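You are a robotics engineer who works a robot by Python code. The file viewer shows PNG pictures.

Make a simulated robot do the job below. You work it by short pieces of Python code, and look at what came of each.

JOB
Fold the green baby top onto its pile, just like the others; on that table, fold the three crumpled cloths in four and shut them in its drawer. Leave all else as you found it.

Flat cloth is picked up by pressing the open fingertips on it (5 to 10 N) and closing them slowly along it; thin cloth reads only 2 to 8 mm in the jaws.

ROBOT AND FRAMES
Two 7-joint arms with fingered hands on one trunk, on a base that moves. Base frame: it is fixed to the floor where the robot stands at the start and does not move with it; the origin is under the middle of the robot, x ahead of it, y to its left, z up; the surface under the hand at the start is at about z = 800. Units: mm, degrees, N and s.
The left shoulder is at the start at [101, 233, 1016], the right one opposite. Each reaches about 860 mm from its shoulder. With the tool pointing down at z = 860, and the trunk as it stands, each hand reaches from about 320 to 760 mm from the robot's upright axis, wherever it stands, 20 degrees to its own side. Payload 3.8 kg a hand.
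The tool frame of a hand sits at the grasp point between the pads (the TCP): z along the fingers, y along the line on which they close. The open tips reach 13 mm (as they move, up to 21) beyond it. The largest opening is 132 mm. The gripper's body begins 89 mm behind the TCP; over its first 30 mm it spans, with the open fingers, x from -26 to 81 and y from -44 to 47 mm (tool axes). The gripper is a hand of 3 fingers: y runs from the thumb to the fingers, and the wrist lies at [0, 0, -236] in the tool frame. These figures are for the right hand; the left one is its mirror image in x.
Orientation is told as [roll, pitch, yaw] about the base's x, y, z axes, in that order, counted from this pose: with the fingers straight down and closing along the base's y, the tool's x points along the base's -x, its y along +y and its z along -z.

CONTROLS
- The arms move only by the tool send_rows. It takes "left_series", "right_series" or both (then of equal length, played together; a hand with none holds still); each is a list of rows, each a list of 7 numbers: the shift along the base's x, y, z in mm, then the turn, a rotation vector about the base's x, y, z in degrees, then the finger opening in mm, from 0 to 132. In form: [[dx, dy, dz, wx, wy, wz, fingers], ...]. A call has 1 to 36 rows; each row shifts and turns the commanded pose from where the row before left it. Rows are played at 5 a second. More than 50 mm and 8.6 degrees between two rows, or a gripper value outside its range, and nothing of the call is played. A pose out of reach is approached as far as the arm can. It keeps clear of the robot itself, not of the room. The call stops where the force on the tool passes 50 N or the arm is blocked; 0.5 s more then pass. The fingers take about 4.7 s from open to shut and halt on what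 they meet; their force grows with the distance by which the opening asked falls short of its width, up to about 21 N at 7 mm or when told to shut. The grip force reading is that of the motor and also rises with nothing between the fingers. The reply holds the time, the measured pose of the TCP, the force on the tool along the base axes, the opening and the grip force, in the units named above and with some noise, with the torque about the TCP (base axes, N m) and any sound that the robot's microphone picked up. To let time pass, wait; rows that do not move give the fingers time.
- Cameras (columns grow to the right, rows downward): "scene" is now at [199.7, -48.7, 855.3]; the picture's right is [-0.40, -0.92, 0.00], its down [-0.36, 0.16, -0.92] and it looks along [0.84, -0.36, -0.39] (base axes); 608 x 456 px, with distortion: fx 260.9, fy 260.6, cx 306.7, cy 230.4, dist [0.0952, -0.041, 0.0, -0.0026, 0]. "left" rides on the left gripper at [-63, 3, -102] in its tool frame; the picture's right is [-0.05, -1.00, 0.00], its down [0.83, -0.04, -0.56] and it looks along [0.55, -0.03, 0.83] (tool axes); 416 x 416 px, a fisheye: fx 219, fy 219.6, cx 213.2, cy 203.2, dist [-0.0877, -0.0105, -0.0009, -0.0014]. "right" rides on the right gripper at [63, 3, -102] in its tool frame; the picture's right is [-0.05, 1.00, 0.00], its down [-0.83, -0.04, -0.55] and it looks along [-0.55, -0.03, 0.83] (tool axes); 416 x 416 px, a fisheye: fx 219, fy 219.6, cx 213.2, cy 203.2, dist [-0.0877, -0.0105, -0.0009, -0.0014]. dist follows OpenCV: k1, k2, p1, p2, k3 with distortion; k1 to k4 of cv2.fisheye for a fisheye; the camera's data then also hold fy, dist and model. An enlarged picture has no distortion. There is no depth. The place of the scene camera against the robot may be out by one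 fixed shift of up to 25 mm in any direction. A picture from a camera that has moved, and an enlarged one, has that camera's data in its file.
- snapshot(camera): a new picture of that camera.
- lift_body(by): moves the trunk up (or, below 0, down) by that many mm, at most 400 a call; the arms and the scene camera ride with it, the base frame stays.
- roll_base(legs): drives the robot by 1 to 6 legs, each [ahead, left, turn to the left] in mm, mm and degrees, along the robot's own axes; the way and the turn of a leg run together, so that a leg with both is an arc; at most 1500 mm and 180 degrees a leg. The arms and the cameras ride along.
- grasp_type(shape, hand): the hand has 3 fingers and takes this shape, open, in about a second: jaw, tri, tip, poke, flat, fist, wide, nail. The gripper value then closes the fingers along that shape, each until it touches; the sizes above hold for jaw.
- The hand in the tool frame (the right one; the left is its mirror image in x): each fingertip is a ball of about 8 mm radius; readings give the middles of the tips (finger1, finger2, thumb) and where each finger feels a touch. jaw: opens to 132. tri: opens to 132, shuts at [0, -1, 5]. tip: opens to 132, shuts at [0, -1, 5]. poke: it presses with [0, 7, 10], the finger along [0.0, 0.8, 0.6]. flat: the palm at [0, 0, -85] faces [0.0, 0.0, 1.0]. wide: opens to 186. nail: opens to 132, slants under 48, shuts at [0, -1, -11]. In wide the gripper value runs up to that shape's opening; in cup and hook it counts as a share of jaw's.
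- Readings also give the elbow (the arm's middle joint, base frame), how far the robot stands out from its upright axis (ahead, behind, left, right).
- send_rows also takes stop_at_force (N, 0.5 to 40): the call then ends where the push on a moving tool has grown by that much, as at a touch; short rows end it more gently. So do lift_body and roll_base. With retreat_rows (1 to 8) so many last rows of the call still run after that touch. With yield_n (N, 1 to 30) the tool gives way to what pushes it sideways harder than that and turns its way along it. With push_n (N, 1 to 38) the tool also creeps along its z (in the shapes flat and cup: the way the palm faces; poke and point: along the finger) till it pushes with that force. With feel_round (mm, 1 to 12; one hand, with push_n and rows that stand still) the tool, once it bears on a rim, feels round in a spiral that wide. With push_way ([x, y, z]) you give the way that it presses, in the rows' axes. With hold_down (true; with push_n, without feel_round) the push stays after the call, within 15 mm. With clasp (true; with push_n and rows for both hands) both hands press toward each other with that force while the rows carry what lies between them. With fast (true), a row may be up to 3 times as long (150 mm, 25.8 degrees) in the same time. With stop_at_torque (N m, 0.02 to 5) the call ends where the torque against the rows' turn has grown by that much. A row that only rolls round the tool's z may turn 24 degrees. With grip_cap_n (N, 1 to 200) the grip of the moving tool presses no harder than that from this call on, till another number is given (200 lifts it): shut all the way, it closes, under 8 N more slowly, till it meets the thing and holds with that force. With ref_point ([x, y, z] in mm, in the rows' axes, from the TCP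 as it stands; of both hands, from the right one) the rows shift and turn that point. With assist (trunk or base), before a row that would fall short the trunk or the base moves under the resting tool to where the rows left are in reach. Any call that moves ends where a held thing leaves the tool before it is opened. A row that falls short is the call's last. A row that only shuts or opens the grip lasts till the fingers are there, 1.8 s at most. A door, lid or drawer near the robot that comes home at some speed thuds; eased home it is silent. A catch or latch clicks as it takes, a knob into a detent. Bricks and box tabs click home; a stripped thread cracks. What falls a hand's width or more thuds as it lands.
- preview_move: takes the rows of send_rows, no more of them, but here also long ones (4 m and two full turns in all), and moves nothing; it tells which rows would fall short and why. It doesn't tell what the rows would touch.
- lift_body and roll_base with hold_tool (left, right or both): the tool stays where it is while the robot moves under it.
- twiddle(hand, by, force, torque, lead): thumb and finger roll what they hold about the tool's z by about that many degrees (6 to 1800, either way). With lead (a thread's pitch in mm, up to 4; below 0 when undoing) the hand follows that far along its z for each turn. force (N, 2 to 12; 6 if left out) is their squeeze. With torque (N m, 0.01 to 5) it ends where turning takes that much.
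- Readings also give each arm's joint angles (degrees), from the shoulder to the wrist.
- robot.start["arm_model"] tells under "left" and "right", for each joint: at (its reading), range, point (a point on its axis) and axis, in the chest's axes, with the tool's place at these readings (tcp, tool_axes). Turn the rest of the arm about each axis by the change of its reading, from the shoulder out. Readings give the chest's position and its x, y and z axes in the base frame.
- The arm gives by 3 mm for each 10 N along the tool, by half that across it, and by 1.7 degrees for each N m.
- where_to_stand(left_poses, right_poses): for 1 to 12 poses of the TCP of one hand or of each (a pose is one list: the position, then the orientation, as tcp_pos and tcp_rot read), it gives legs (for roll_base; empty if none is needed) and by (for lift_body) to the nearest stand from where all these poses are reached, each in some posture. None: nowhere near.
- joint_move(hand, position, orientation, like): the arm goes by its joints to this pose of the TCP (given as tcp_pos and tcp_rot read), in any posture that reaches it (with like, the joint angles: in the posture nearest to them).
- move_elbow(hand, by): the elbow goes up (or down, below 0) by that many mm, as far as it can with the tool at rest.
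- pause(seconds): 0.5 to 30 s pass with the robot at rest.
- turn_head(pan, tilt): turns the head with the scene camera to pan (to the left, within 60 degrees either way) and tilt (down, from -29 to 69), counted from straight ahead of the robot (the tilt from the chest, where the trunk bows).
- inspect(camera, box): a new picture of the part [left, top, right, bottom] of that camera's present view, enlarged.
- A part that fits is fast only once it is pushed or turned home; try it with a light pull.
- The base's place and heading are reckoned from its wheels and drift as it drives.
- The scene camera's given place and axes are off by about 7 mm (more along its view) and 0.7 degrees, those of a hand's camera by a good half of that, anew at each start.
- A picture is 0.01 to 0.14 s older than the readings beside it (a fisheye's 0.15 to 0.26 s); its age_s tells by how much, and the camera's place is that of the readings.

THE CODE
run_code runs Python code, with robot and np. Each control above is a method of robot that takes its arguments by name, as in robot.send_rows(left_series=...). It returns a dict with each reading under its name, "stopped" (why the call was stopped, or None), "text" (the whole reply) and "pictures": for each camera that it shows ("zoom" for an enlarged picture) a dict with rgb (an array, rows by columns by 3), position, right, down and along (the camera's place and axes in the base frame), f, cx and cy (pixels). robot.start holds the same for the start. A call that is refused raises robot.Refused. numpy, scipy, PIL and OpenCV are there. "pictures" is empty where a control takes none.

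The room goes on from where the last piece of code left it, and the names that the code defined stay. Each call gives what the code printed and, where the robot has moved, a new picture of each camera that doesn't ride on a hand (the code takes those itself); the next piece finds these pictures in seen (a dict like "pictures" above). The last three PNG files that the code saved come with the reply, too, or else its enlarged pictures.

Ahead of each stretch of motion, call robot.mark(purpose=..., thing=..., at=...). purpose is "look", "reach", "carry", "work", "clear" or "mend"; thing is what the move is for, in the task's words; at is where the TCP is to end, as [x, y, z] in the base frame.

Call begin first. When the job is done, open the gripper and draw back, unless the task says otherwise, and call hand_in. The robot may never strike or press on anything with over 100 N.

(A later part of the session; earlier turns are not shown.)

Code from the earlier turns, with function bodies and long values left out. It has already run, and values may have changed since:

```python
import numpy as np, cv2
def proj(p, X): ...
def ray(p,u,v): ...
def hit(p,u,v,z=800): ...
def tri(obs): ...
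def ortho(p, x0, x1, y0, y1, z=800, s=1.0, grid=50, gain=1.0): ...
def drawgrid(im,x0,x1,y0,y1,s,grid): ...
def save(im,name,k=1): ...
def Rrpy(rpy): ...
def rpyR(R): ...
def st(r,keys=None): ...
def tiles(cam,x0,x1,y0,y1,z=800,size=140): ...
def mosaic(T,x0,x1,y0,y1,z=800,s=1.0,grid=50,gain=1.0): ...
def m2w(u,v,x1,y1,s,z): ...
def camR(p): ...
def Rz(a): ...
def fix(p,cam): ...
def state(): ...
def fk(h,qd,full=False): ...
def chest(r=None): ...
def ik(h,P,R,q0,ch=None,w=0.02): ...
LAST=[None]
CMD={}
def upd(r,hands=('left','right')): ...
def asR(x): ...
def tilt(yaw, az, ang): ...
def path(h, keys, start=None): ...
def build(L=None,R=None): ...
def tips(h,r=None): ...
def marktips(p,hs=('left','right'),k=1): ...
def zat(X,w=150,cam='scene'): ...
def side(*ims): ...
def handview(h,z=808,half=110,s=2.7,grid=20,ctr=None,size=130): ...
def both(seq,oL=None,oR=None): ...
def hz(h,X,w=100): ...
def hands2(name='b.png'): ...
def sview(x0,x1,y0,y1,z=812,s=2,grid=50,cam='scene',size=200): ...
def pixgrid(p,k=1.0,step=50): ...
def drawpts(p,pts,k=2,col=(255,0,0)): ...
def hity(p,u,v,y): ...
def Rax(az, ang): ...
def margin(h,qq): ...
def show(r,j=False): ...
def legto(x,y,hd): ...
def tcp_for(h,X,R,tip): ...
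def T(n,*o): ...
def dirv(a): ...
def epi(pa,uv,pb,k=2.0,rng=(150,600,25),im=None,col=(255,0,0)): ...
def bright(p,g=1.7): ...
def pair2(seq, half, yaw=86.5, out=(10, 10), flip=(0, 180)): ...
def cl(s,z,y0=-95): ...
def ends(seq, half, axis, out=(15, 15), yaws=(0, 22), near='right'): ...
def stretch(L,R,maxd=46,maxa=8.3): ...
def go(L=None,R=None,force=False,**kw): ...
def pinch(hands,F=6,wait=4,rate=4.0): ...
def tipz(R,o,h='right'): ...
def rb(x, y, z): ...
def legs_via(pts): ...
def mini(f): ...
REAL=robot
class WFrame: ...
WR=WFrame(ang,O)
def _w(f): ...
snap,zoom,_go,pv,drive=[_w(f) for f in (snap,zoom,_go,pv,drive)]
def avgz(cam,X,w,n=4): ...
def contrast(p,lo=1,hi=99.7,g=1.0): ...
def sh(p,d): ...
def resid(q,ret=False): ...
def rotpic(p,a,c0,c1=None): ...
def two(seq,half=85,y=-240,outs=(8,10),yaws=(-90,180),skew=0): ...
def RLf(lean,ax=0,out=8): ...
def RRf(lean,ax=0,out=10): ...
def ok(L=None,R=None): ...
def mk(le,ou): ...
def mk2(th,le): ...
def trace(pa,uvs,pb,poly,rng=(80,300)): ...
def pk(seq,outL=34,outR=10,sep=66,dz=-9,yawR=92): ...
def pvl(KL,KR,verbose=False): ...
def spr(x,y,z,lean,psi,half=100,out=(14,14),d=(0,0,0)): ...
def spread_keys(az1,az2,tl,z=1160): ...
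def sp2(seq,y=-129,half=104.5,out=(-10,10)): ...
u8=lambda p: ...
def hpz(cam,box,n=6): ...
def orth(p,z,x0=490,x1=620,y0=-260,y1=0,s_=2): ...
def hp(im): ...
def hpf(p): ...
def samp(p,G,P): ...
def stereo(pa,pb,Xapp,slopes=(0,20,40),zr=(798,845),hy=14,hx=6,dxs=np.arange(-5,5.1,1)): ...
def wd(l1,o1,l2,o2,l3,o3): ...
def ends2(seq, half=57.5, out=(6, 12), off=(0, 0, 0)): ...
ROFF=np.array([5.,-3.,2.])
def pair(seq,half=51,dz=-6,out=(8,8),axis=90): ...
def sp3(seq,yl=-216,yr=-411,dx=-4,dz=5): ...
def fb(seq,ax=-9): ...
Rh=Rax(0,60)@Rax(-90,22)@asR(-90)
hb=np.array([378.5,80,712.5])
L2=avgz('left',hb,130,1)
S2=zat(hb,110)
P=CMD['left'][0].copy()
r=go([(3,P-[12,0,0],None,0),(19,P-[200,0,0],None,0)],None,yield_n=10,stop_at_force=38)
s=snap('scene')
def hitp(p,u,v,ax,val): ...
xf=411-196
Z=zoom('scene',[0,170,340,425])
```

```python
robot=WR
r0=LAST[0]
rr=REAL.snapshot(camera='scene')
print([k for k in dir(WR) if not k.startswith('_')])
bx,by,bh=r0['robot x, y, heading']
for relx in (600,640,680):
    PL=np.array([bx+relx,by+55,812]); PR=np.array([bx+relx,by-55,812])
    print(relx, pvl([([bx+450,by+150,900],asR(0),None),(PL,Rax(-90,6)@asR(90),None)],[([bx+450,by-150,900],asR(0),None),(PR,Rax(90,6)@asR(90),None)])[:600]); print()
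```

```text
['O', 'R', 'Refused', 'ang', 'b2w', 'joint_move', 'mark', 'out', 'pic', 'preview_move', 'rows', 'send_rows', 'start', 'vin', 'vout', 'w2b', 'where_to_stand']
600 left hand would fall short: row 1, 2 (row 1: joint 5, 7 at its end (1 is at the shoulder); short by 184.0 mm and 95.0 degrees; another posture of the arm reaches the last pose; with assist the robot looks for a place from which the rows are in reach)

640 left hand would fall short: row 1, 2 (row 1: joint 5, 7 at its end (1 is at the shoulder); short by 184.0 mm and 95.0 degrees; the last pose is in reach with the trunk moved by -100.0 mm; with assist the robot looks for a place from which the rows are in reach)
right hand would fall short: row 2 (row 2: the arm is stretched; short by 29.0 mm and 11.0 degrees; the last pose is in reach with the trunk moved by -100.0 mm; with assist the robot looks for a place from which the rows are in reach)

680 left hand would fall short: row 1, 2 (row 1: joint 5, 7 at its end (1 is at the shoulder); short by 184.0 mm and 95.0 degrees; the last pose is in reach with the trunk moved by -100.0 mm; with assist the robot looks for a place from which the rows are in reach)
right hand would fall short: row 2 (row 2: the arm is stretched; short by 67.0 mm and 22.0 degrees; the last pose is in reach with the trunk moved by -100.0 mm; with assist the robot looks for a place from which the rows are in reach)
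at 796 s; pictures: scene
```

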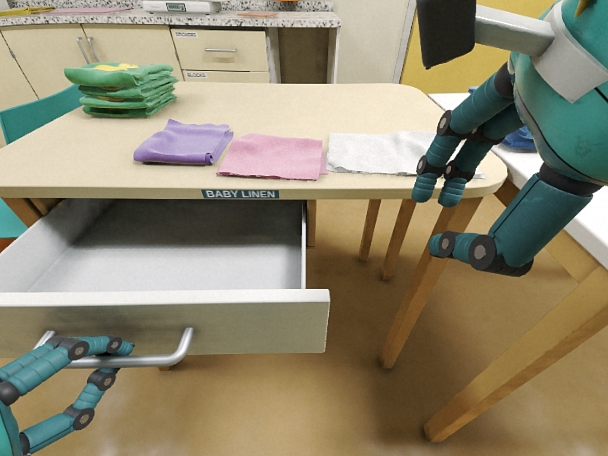

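```python
robot=WR
P=CMD['left'][0].copy()
print(ok([(14,[50,P[1],P[2]],None,0)],None))
r=go([(14,[50,P[1],P[2]],None,0)],None,yield_n=10,stop_at_force=12); show(r,True); print(r['stopped'])
s=snap('scene'); save(s['rgb'],'a.png',2)
```

```text
(True, 'every row is in reach')
L pos [51.9, 79.0, 708.4] rot [62.0, -11.0, -109.0] F [8.3, -3.6, -5.5] open 1.1 grip 21.3 
R pos [209.8, -245.0, 893.8] rot [20.0, 10.0, -95.0] F [-0.2, 0.2, 0.1] open 29.3 grip 0.1 
   ['left_touch: [[-12.8, 5.4, 1.3], -, [0.4, -3.6, -4.3]]', 'left hand out of reach, approached as far as the arm can: row 14 (row 14: joint 5, 7 at its end (1 is at the shoulder); short by 1.0 mm and 0.0 degrees)', 'stops so far: 1']
L pos [51.9, 79.0, 708.4] rot [62.0, -11.0, -109.0] F [8.3, -3.6, -5.5] open 1.1 grip 21.3 q [-37, 33, -23, 117, -165, 1, -171]
R pos [209.8, -245.0, 893.8] rot [20.0, 10.0, -95.0] F [-0.2, 0.2, 0.1] open 29.3 grip 0.1 q [114, 53, -123, 134, 51, -48, 127]
   ['left_touch: [[-12.8, 5.4, 1.3], -, [0.4, -3.6, -4.3]]', 'left hand out of reach, approached as far as the arm can: row 14 (row 14: joint 5, 7 at its end (1 is at the shoulder); short by 1.0 mm and 0.0 degrees)', 'stops so far: 1']
None
at 802 s; pictures: scene, a.png
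```

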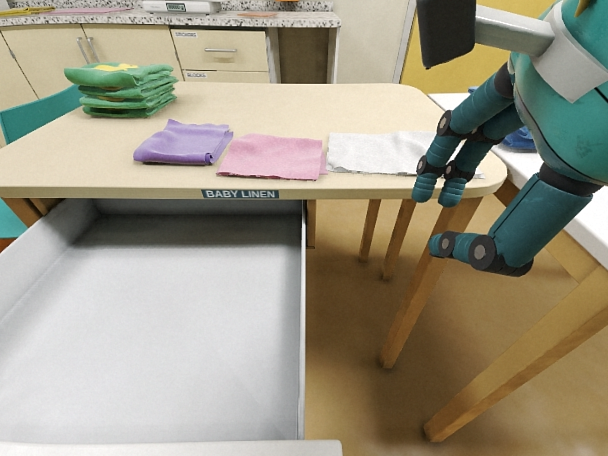

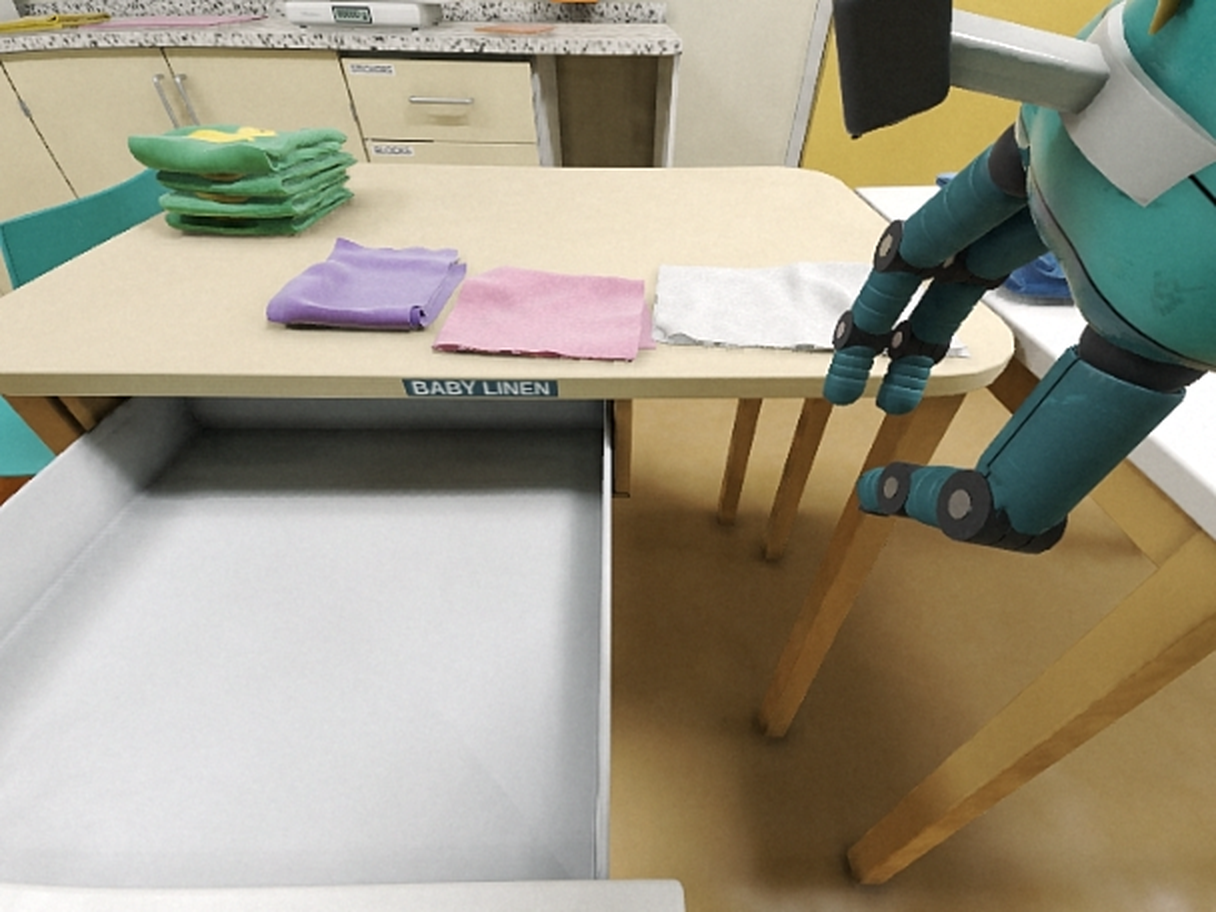

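```python
robot=WR
P=CMD['left'][0].copy(); zt=Rh[:,2]
for outx,l2 in ((30,50),(38,45),(25,40)):
    K=[(P-zt*2,Rh,16),(P-zt*10,Rh,28),(P-zt*32+[0,5,8],Rax(0,55)@Rax(-90,outx)@asR(-90),28),([30,100,810],Rax(0,l2-10)@Rax(-90,outx)@asR(-80),28),([200,50,890],Rax(0,15)@Rax(-90,15)@asR(-10),28),([380,-30,890],Rax(-90,6)@asR(90),28)]
    print(outx,l2,pvl(K,None)[:250])
```

```text
30 50 left hand would fall short: row 5, 6 (row 5: joint 4, 7 at its end (1 is at the shoulder); short by 189.0 mm and 81.0 degrees; another posture of the arm reaches the last pose; with assist the robot looks for a place from which the rows are in reach)
38 45 left hand would fall short: row 5, 6 (row 5: joint 4 at its end (1 is at the shoulder); short by 156.0 mm and 66.0 degrees; another posture of the arm reaches the last pose; with assist the robot looks for a place from which the rows are in reach)
25 40 left hand would fall short: row 4, 5, 6 (row 4: joint 4, 7 at its end (1 is at the shoulder); short by 21.0 mm and 8.0 degrees; another posture of the arm reaches the last pose; with assist the robot looks for a place from which the rows are in reach
at 802 s; pictures: scene
```

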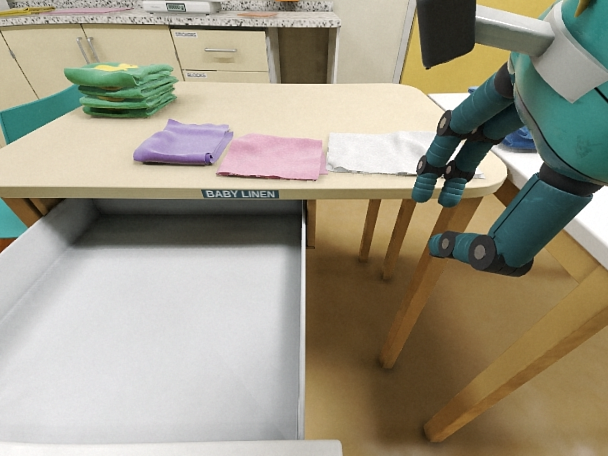

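```python
robot=WR
for outx,l2,y3,ya in ((30,55,120,-90),(30,55,80,-70),(22,60,100,-60),(35,50,160,-70)):
    K=[(P-zt*2,Rh,16),(P-zt*10,Rh,28),(P-zt*32+[0,5,8],Rax(0,57)@Rax(-90,26)@asR(-90),28),([35,105,825],Rax(0,l2)@Rax(-90,outx)@asR(-88),28),([250,y3,850],Rax(0,l2-5)@Rax(-90,outx)@asR(ya),28),([370,30,880],Rax(0,20)@Rax(-90,20)@asR(0),28),([410,-30,890],Rax(-90,6)@asR(90),28)]
    print(outx,l2,pvl(K,None)[:250])
```

```text
30 55 every row is in reach
30 55 every row is in reach
22 60 every row is in reach
35 50 every row is in reach
at 802 s; pictures: scene
```

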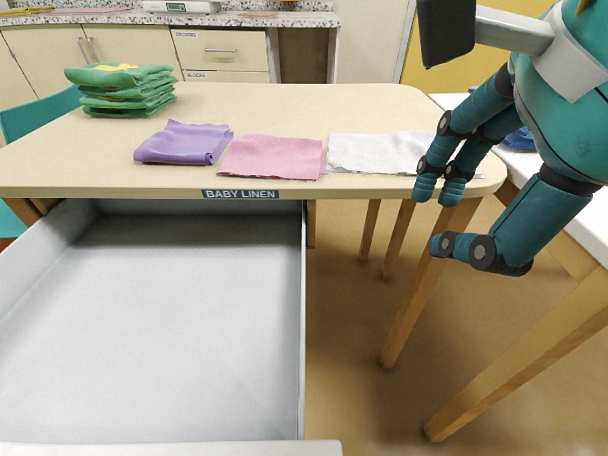

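```python
robot=WR
WR.mark('clear','drawer',[35,105,838])
r=go([(2,P-zt*2,Rh,16),(3,P-zt*10,Rh,28),(2,P-zt*32+[0,5,8],Rax(0,57)@Rax(-90,26)@asR(-90),28),(4,[35,105,838],Rax(0,55)@Rax(-90,30)@asR(-88),28)],None)
WR.mark('reach','pink cloth',[552,-87,815])
KL=[(6,[250,80,860],Rax(0,50)@Rax(-90,30)@asR(-70),28),(10,[360,20,880],Rax(0,20)@Rax(-90,20)@asR(0),28),(11,[400,-70,885],Rax(-90,6)@asR(90),28)]
KR=[(6,[280,-240,890],Rax(0,15)@Rax(90,10)@asR(-50),28),(10,[360,-210,885],Rax(0,6)@Rax(90,8)@asR(20),28),(11,[395,-180,885],Rax(90,6)@asR(90),28)]
r=go(KL,KR); show(r,True); print(r['trunk travel left (down, up)'],r['chest position'],r['left_elbow'],r['right_elbow'])
```

```text
L pos [28.9, 104.5, 839.1] rot [58.0, -18.0, -114.0] F [-1.1, -0.0, -1.6] open 27.7 grip 0.0 
R pos [210.8, -245.0, 904.9] rot [22.0, 10.0, -95.0] F [0.1, -0.2, 0.0] open 29.3 grip 0.0 
   ['stops so far: 1']
L pos [400.2, -70.5, 884.9] rot [-1.0, 6.0, 90.0] F [-1.0, 0.5, -0.5] open 27.7 grip 0.1 
R pos [396.5, -180.6, 886.7] rot [-0.0, -6.0, 90.0] F [0.4, -0.2, 0.2] open 28.9 grip 0.0 
   ['stops so far: 1']
L pos [400.2, -70.5, 884.9] rot [-1.0, 6.0, 90.0] F [-1.0, 0.5, -0.5] open 27.7 grip 0.1 q [70, 15, -32, 58, -131, 100, 38]
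R pos [396.5, -180.6, 886.7] rot [-0.0, -6.0, 90.0] F [0.4, -0.2, 0.2] open 28.9 grip 0.0 q [97, 30, -99, 60, 111, -66, -135]
   ['stops so far: 1']
[-483.0, -1.0] [-186.4, -125.2, 1184.6] [151.7, 114.4, 1065.0] [178.3, -390.4, 1212.9]
at 814 s; pictures: scene
```

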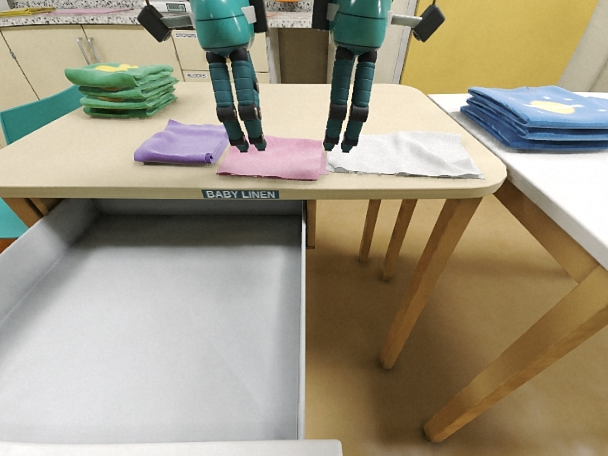

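```python
robot=WR
r=WR.lift_body(by=-100,hold_tool='both'); upd(r); show(r,True); print(r['trunk travel left (down, up)'],r['chest position'],r['chest axes'],r['left_elbow'],r['right_elbow'])
s=snap('scene'); print(s['position'])
l=snap('left'); r0=snap('right'); save(side(l['rgb'],r0['rgb']),'a.png',2)
```

```text
L pos [400.0, -69.9, 881.6] rot [-0.0, 6.0, 90.0] F [-0.8, 0.6, -0.7] open 27.7 grip 0.1 q [90, 29, -30, 82, -118, 115, 55]
R pos [395.4, -180.3, 883.7] rot [-0.0, -6.0, 90.0] F [-0.1, 0.3, 0.0] open 28.9 grip 0.1 q [125, 48, -94, 84, 109, -74, -121]
   ['stops so far: 1']
[-383.0, 99.0] [-128.3, -125.4, 1083.0] [[0.8998303322974762, -0.001035894499357068, -0.4362000000000001], [0.0012491335235464448, 1.0000036048262229, 0.0], [0.4361534874813408, -0.0005525919506266825, 0.8999000000000003]] [221.0, 152.9, 979.0] [221.7, -444.2, 1168.0]
[  40.48870313 -142.81560193  891.7       ]
at 816 s; pictures: scene, a.png
```

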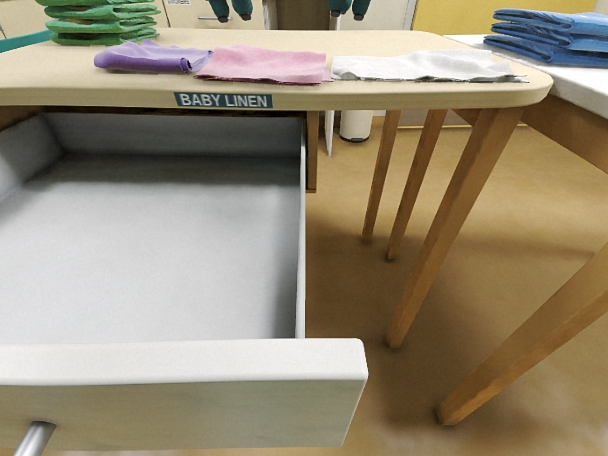

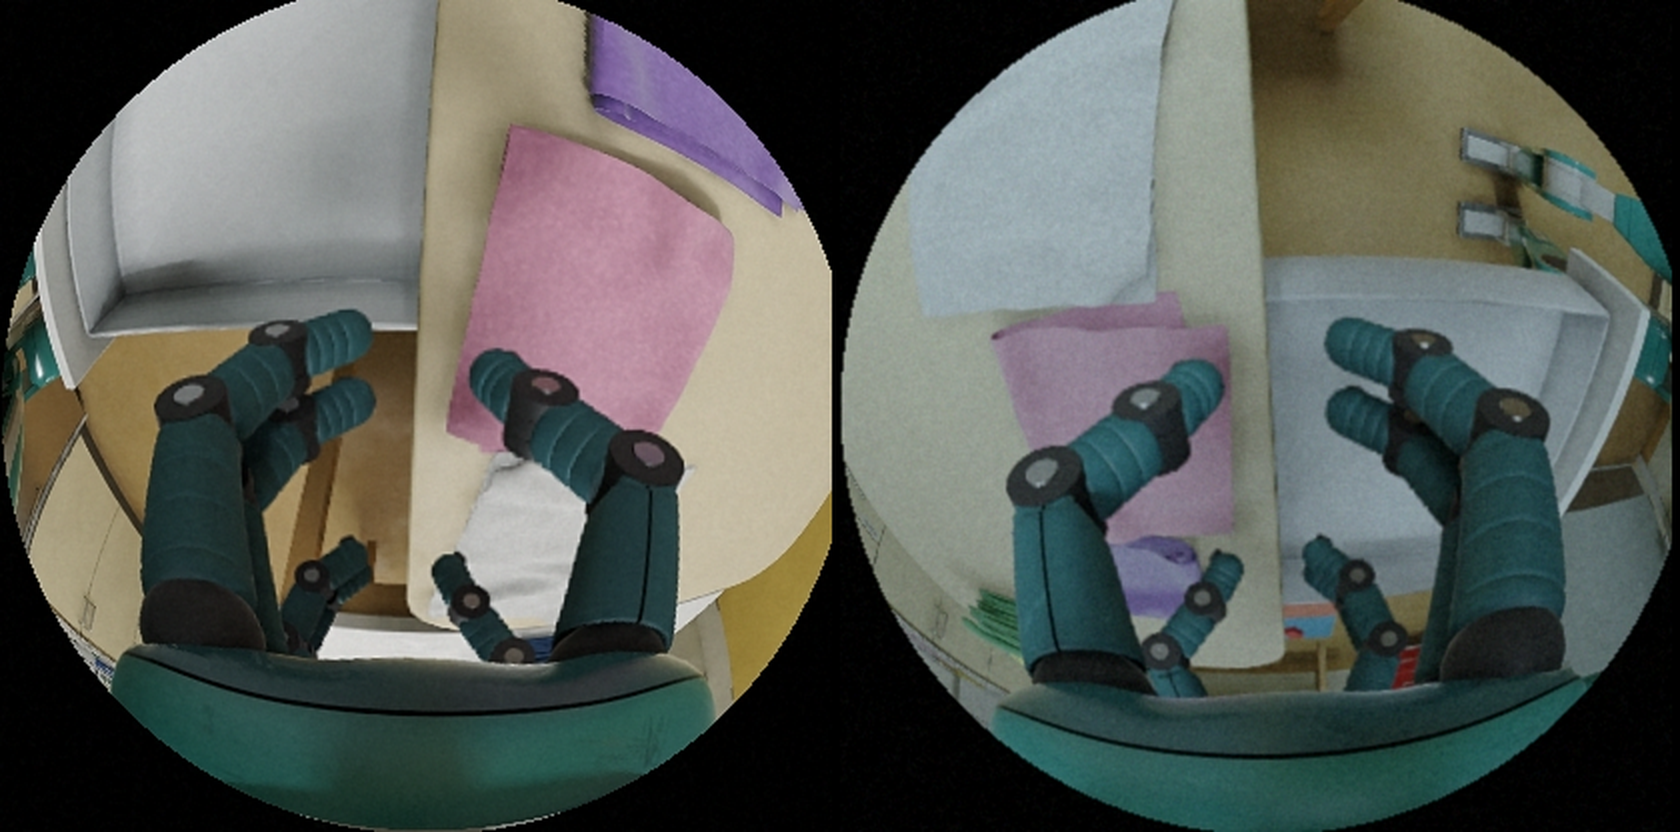

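```python
robot=WR
r=WR.turn_head(pan=8,tilt=8); upd(r)
def pair(seq,half=55,dz=0,out=(6,6),axis=90):
    kL,kR=ends2([(n,C,axis,lean,o,out,half) for n,C,lean,o in seq],off=ROFF)
    for k in kR: k[1][2]+=dz
    return kL,kR
seq=[(5,[548,-87,850],0,28),(3,[548,-87,812],0,28),(5,[520,-87,935],0,0),(6,[220,-45,900],0,0),(4,[200,-45,775],-10,0),(4,[345,-45,688],5,0),(4,[385,-45,702],27,26)]
kL,kR=pair(seq,axis=86); print(pvl([k[1:] for k in kL],[k[1:] for k in kR]))
```

```text
left hand would fall short: row 1, 2, 3 (row 1: the arm is stretched; short by 24.0 mm and 1.0 degrees; another posture of the arm reaches the last pose; with assist the robot looks for a place from which the rows are in reach)
right hand would fall short: row 1, 2, 3 (row 1: the arm is stretched; short by 28.0 mm and 1.0 degrees; another posture of the arm reaches the last pose; with assist the robot looks for a place from which the rows are in reach)
at 817 s; pictures: scene
```

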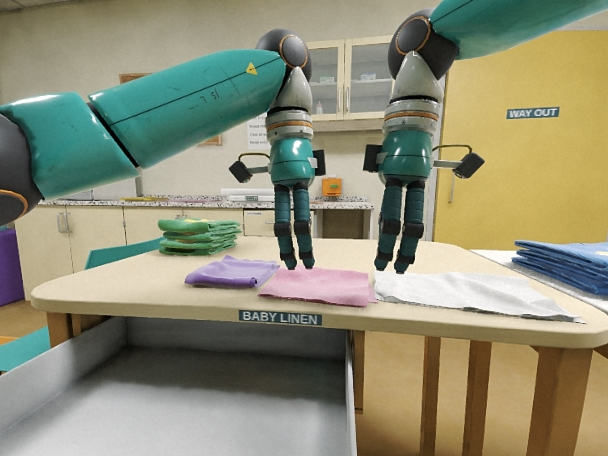

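```python
robot=WR
WR.mark('reach','pink cloth',[548,-87,815])
r=drive([legto(-120,-75,0)]); print(r['stopped'], r['text'][:300])
kL,kR=pair(seq,axis=86); print(pvl([k[1:] for k in kL],[k[1:] for k in kR]))
```

```text
L pos [446.9, -19.2, 880.3] rot [-0.0, 6.0, 90.0] F [-0.6, 0.3, -1.0] open 27.7 grip 0.0 
R pos [442.9, -129.5, 882.2] rot [-0.0, -6.0, 90.0] F [-0.1, 0.1, 0.3] open 28.9 grip 0.1 
   ['stops so far: 1']
base [-118.4, -77.8, 0.2] [630.0, 280.0, 360.0, 390.0]
None clock: 818.8
left_tcp_pos: [872.5, -292.2, 880.3]
left_tcp_rot: [-0.4, 6.0, -97.2]
left_wrist_force: [0.6, -0.4, -1.0]
left_torque: [0.1, 0.11, 0.0]
left_opening: 27.7
left_finger_force: 0.0
left_shape: jaw
left_fingertips: [[-11.7, 21.4, 5.6], [12.3, 22.2, 5.9], [0.2, -22.5, 4.5]]
left_joint angles
every row is in reach
at 819 s; pictures: scene
```

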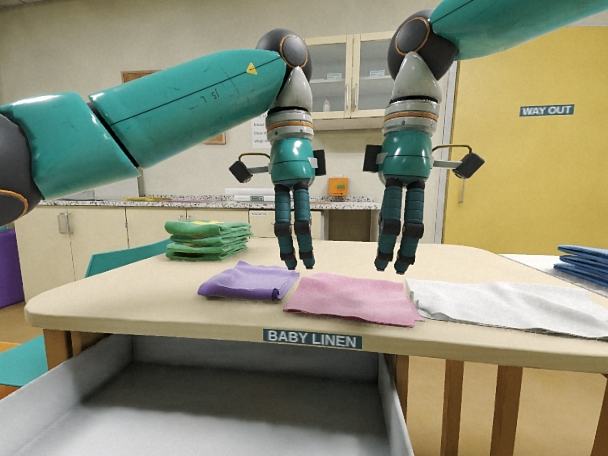

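```python
robot=WR
kL,kR=pair([(6,[542,-87,848],0,28),(1,[542,-87,848],0,28)],axis=86)
r=go(kL,kR); show(r,True)
save(side(handview('left',z=815,half=90,s=4.2),np.clip(np.asarray(handview('right',z=815,half=90,s=4.2))*1.4,0,255).astype(np.uint8)),'a.png'); hands2()
```

```text
L pos [546.5, -32.6, 853.6] rot [0.0, 6.0, 86.0] F [-0.9, 0.6, -0.5] open 27.7 grip 0.1 
R pos [533.2, -139.2, 851.2] rot [0.0, -6.0, 86.0] F [-0.4, 0.4, 0.3] open 28.9 grip 0.1 
   ['stops so far: 1']
L pos [546.5, -32.6, 853.6] rot [0.0, 6.0, 86.0] F [-0.9, 0.6, -0.5] open 27.7 grip 0.1 q [107, 22, -46, 37, -112, 96, 30]
R pos [533.2, -139.2, 851.2] rot [0.0, -6.0, 86.0] F [-0.4, 0.4, 0.3] open 28.9 grip 0.1 q [119, 35, -92, 52, 110, -78, -137]
   ['stops so far: 1']
at 821 s; pictures: scene, a.png, b.png
```

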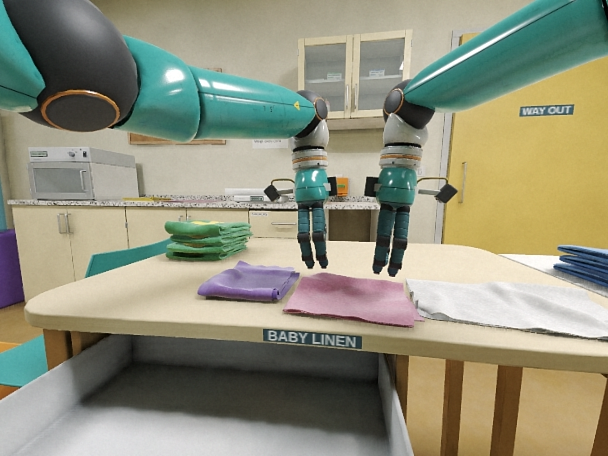

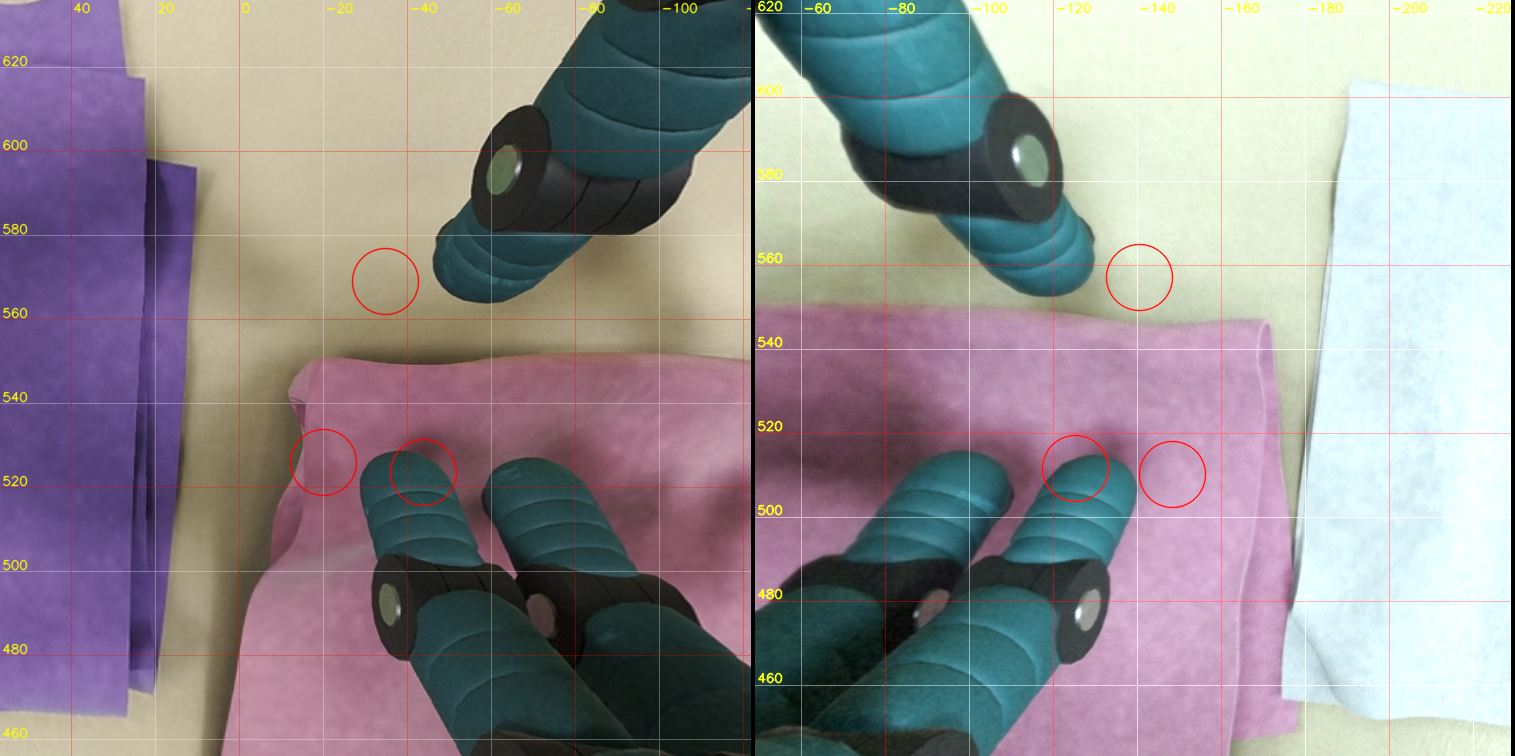

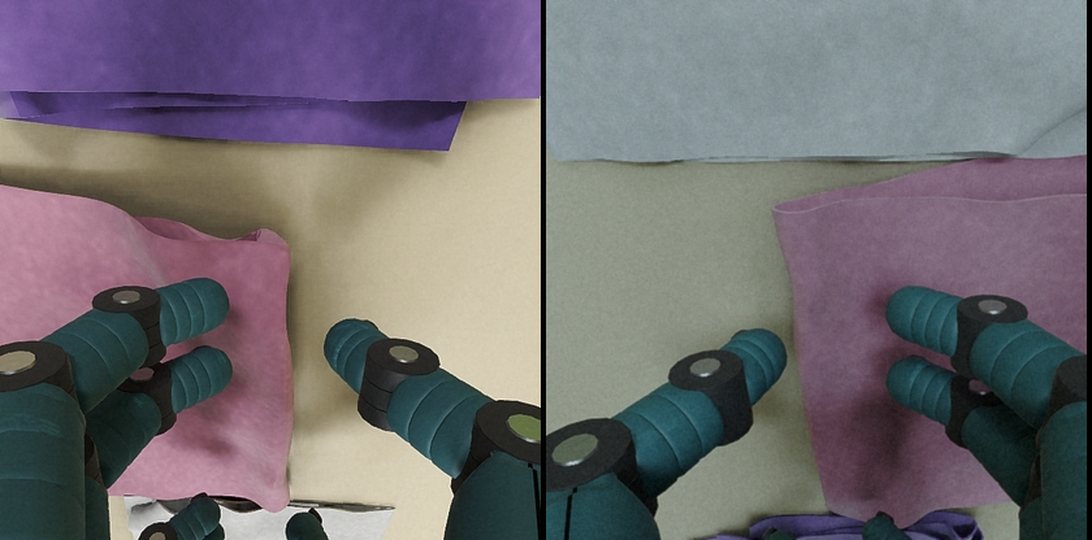

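```python
robot=WR
RLp=Rax(0,-7)@Rax(-90,5)@asR(89); RRp=Rax(0,-7)@Rax(90,5)@asR(88)
print(tipz(RLp,28,'left'),tipz(RRp,28))
KL=[(4,[540,-39,830],RLp,28),(3,[540,-39,822],RLp,28)]; KR=[(4,[537,-140,828],RRp,28),(3,[537,-140,821],RRp,28)]
print(ok(KL+[(2,[540,-39,810],None,28)],KR+[(2,[537,-140,810],None,28)]))
r=go(KL,KR); t0=(r['left_torque'],r['right_torque'])
WR.mark('work','pink cloth',[538,-90,815])
r=go([(6,None,None,None)],[(6,None,None,None)],push_n=6,push_way=[0,0,-1]); show(r,True); print(t0,r['left_torque'],r['right_torque'])
hands2()
```

```text
[[-22.4  11.9  -3.4]
 [-22.5 -12.   -1.2]
 [ 22.3  -0.7  -6.7]] [[-23.  -10.7  -3.2]
 [-21.9  13.1  -1.2]
 [ 22.3  -0.5  -6.8]]
(False, 'left hand would fall short: row 4 (row 4: the arm is stretched; short by 4.0 mm and 2.0 degrees; the last pose is in reach with the trunk moved by -50.0 mm; with assist the robot looks for a place from which the rows are in reach)')
NOT MOVED: left hand would fall short: row 4 (row 4: the arm is stretched; short by 4.0 mm and 2.0 degrees; the last pose is in reach with the trunk moved by -50.0 mm; with assist the robot looks for a place from which the rows are in reach)
Traceback (most recent call last):
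  File "code294", line 6, in <module>
    r=go(KL,KR); t0=(r['left_torque'],r['right_torque'])
  File "code87", line 23, in go
    if 'fall short' in t: print('NOT MOVED:',t.split('\nleft fingertips')[0].split('\nright fingertips')[0]); raise RuntimeError('short')
                                                                                                              ^^^^^^^^^^^^^^^^^^^^^^^^^^^
RuntimeError: short
at 821 s; pictures: scene
```

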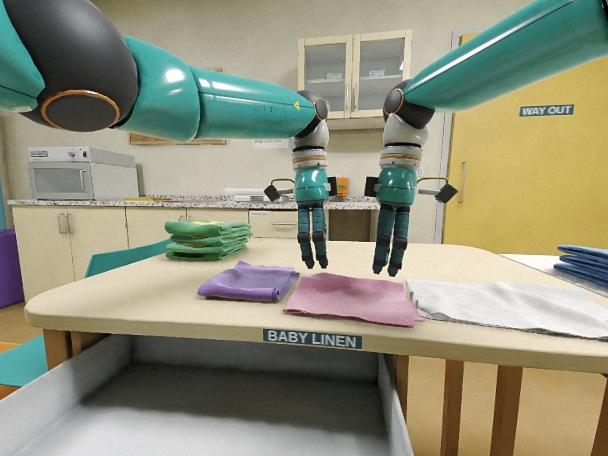

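```python
robot=WR
RLp=Rax(0,-5.5)@Rax(-90,6)@asR(89)
KL=[(4,[540,-39,830],Rax(0,-3.5)@Rax(-90,6)@asR(89),28),(3,[540,-39,822],RLp,28)]; KR=[(4,[537,-140,828],RRp,28),(3,[537,-140,821],RRp,28)]
print(ok(KL+[(2,[540,-39,810],None,28)],KR+[(2,[537,-140,810],None,28)]))
r=go(KL,KR); t0=(r['left_torque'],r['right_torque'])
WR.mark('work','pink cloth',[538,-90,815])
r=go([(6,None,None,None)],[(6,None,None,None)],push_n=6,push_way=[0,0,-1]); show(r,True); print(t0,r['left_torque'],r['right_torque'])
hands2()
```

```text
(True, 'every row is in reach')
L pos [539.5, -38.8, 821.9] rot [5.0, 6.0, 90.0] F [-1.1, 0.4, -0.7] open 27.7 grip 0.0 
R pos [537.4, -140.3, 820.4] rot [7.0, -5.0, 87.0] F [0.2, 0.1, 0.1] open 28.9 grip 0.1 
   ['stops so far: 1']
L pos [540.7, -39.0, 817.4] rot [5.0, 6.0, 90.0] F [-1.0, 1.9, 6.1] open 27.2 grip 0.0 
R pos [537.9, -140.7, 816.5] rot [7.0, -5.0, 87.0] F [1.1, 0.1, 6.2] open 29.3 grip 0.0 
   ['left_touch: [-, -, [-5.8, -24.9, 13.9]]', 'right_touch: [-, -, [4.5, -26.7, 13.7]]', 'stops so far: 1']
L pos [540.7, -39.0, 817.4] rot [5.0, 6.0, 90.0] F [-1.0, 1.9, 6.1] open 27.2 grip 0.0 q [110, 14, -47, 16, -112, 93, 24]
R pos [537.9, -140.7, 816.5] rot [7.0, -5.0, 87.0] F [1.1, 0.1, 6.2] open 29.3 grip 0.0 q [115, 22, -90, 24, 112, -87, -152]
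   ['left_touch: [-, -, [-5.8, -24.9, 13.9]]', 'right_touch: [-, -, [4.5, -26.7, 13.7]]', 'stops so far: 1']
([-0.09, -0.19, 0.02], [-0.03, 0.04, 0.01]) [-0.06, -0.29, 0.05] [-0.1, -0.11, 0.01]
at 825 s; pictures: scene, b.png
```

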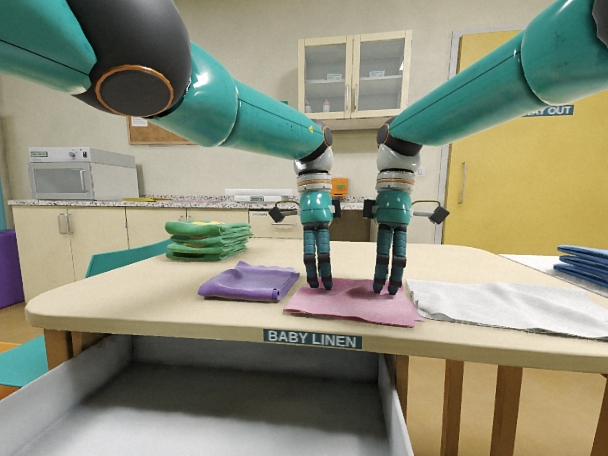

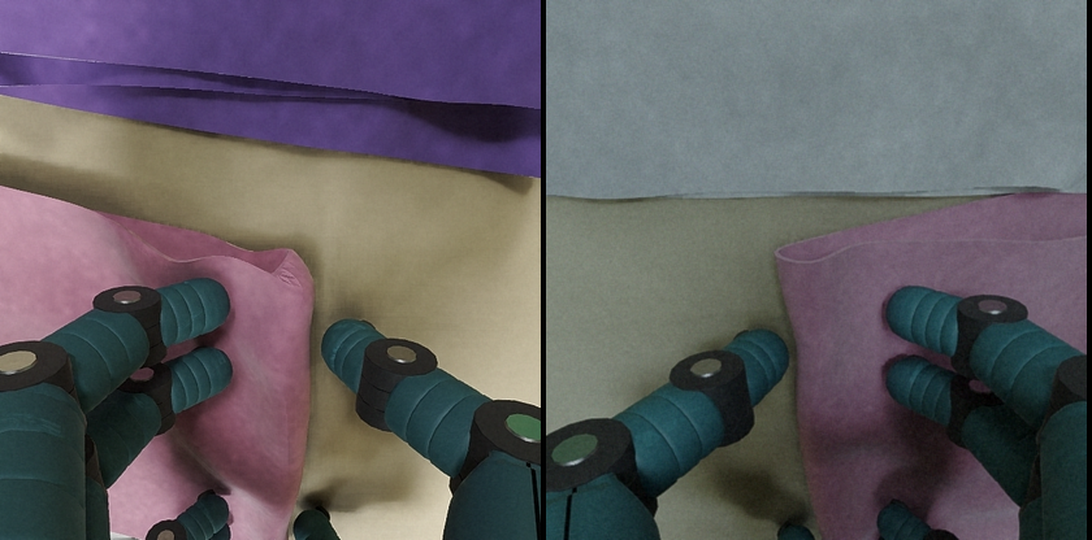

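```python
robot=WR
RLp=Rax(0,-3.5)@Rax(-90,6)@asR(89); RRp=Rax(0,-3)@Rax(90,5)@asR(88)
r=go([(2,None,RLp,None),(3,None,None,None)],[(2,None,RRp,None),(3,None,None,None)],push_n=6,push_way=[0,0,-1]); print(r['left_torque'],r['right_torque'],r['left_tcp_rot'],r['right_tcp_rot'])
```

```text
L pos [541.1, -39.0, 817.0] rot [5.0, 6.0, 90.0] F [-2.9, 2.0, 5.9] open 27.4 grip 0.1 
R pos [536.5, -140.3, 816.1] rot [4.0, -5.0, 88.0] F [-0.7, -1.0, 6.3] open 27.9 grip 0.1 
   ['left_touch: [-, -, [-4.6, -24.0, 14.1]]', 'left hand out of reach, approached as far as the arm can: row 2 (row 2: joint 4 at its end (1 is at the shoulder); short by 0.0 mm and 0.0 degrees)', 'right_touch: [-, -, [5.5, -25.2, 15.6]]', 'stops so far: 1']
[-0.03, -0.18, 0.05] [-0.06, 0.11, 0.0] [4.7, 5.8, 89.75] [3.6, -4.9, 87.55]
at 826 s; pictures: scene
```

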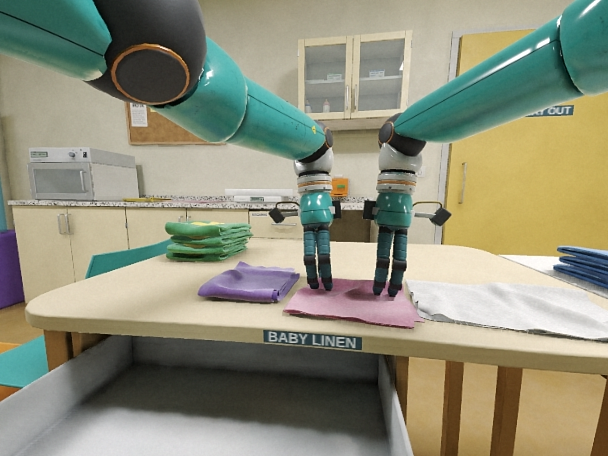

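```python
robot=WR
r=pinch(['left','right'],F=6,wait=1); show(r,True)
hands2(); Z=zat([500,-90,820],130); save(Z['rgb'],'a.png',1.6)
```

```text
L pos [540.6, -40.2, 815.1] rot [4.0, 6.0, 90.0] F [-0.7, 0.0, 6.4] open 10.8 grip 21.1 
R pos [536.8, -139.7, 814.5] rot [4.0, -5.0, 88.0] F [-1.0, 0.8, 6.3] open 10.1 grip 20.9 
   ['stops so far: 1']
L pos [540.6, -40.2, 815.1] rot [4.0, 6.0, 90.0] F [-0.7, 0.0, 6.4] open 10.8 grip 21.1 q [111, 11, -45, 11, -114, 90, 21]
R pos [536.8, -139.7, 814.5] rot [4.0, -5.0, 88.0] F [-1.0, 0.8, 6.3] open 10.1 grip 20.9 q [114, 26, -91, 35, 110, -81, -147]
   ['stops so far: 1']
at 829 s; pictures: scene, b.png, a.png
```

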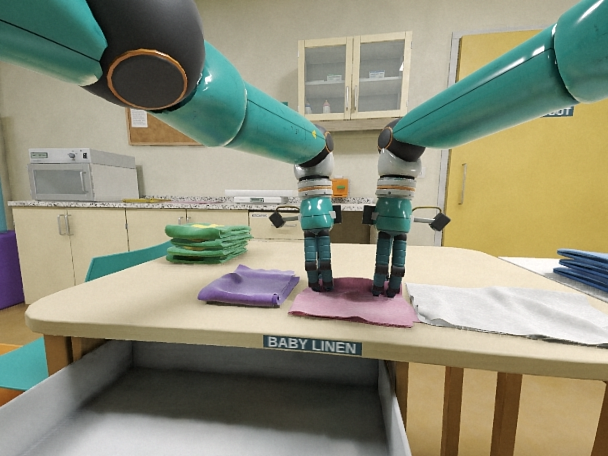

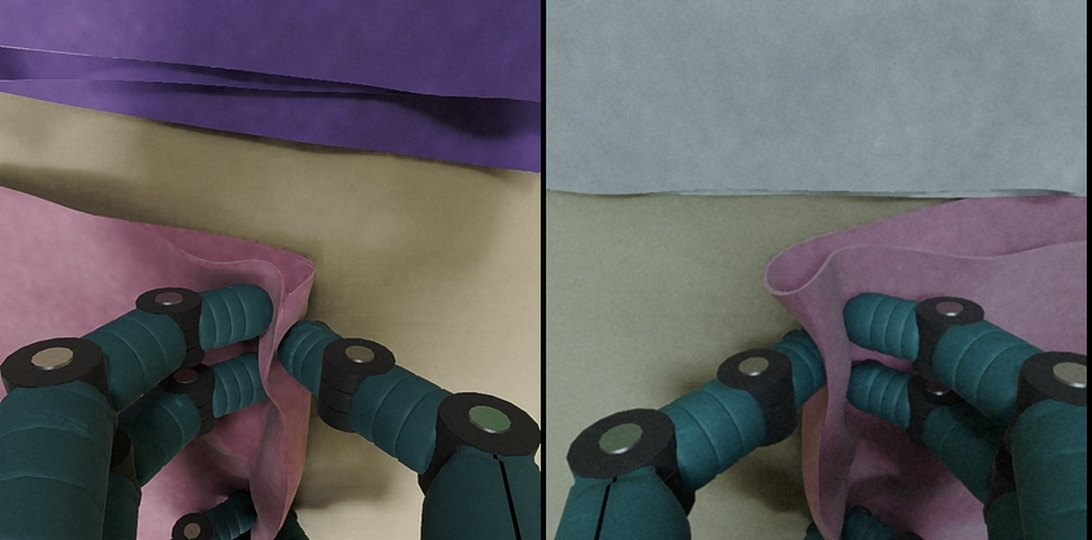

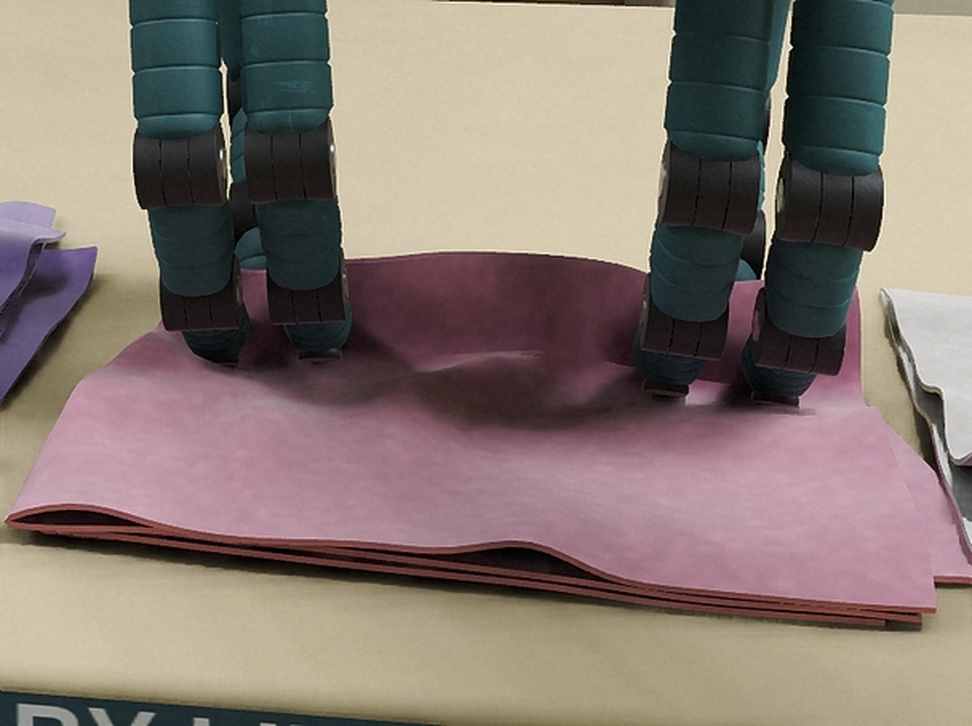

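```python
robot=WR
def pr(seq,dl,dr,out=(6,5),yaw=89):
    kL=[];kR=[]
    for n,C,lean,o in seq:
        C=np.array(C,float)
        kL.append((n,C+dl,Rax(0,lean)@Rax(-90,out[0])@asR(yaw),o)); kR.append((n,C+dr,Rax(0,lean)@Rax(90,out[1])@asR(yaw),o))
    return kL,kR
dl=np.array([2,50,0.5]); dr=np.array([-2,-50,0.])
seq1=[(3,[532,-89,845],-2,0),(4,[480,-80,935],0,0),(5,[340,-45,940],0,0),(4,[225,-38,870],-6,0),(3,[205,-38,795],-10,0),(1,[205,-38,795],-10,0)]
seq2=[(3,[225,-38,768],-12,0),(4,[275,-38,738],-12,0),(4,[320,-38,706],-4,0),(3,[345,-38,688],5,0),(3,[345,-38,690],6,26),(4,[385,-38,703],27,28),(4,[335,-38,800],25,28)]
kL,kR=pr(seq1+seq2,dl,dr); print(pvl([k[1:] for k in kL],[k[1:] for k in kR]))
WR.mark('carry','pink cloth',[345,-38,688])
kL,kR=pr(seq1,dl,dr); r=go(kL,kR); show(r,True)
r=WR.turn_head(pan=8,tilt=25); upd(r); hands2()
```

```text
every row is in reach
L pos [205.9, 12.2, 792.2] rot [10.0, 6.0, 90.0] F [-0.8, -2.9, -0.2] open 6.7 grip 20.4 
R pos [203.7, -88.3, 792.5] rot [10.0, -5.0, 88.0] F [0.5, 3.3, -0.4] open 9.3 grip 20.8 
   ['stops so far: 1']
L pos [205.9, 12.2, 792.2] rot [10.0, 6.0, 90.0] F [-0.8, -2.9, -0.2] open 6.7 grip 20.4 q [84, 55, -64, 129, -94, 88, 90]
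R pos [203.7, -88.3, 792.5] rot [10.0, -5.0, 88.0] F [0.5, 3.3, -0.4] open 9.3 grip 20.8 q [118, 44, -98, 122, 96, -61, -80]
   ['stops so far: 1']
at 835 s; pictures: scene, b.png
```

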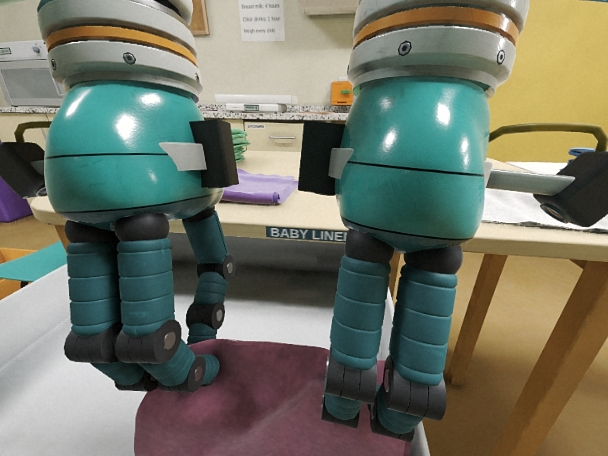

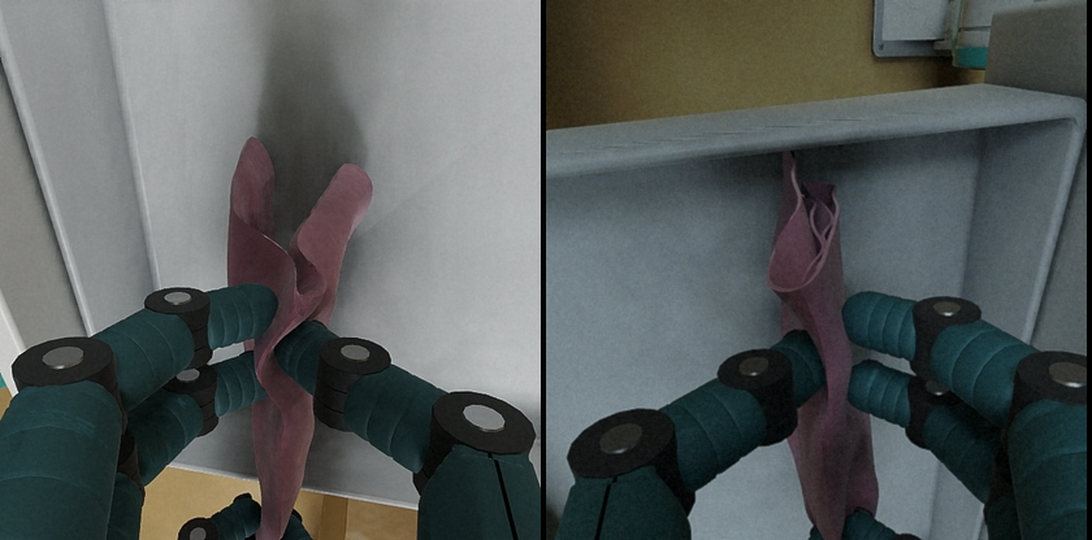

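```python
robot=WR
l=snap('left'); G=np.array([206,12,788.])
for n,uv in (('far',(355/1.3,170/1.3)),('near',(252/1.3,142/1.3))):
    D=ray(l,*uv)
    for L_ in (105,115,122):
        ts=np.arange(120,320,.5); X=l['position']+ts[:,None]*D; i=np.argmin(abs(np.linalg.norm(X-G,axis=1)-L_)); print(n,L_,X[i].round(0))
r=WR.turn_head(pan=12,tilt=45); upd(r)
s=snap('scene'); save(s['rgb'],'a.png',2)
```

```text
far 105 [246.  17. 691.]
far 115 [248.  13. 681.]
far 122 [249.  11. 674.]
near 105 [170.  30. 691.]
near 115 [167.  27. 681.]
near 122 [165.  25. 674.]
at 836 s; pictures: scene, a.png
```

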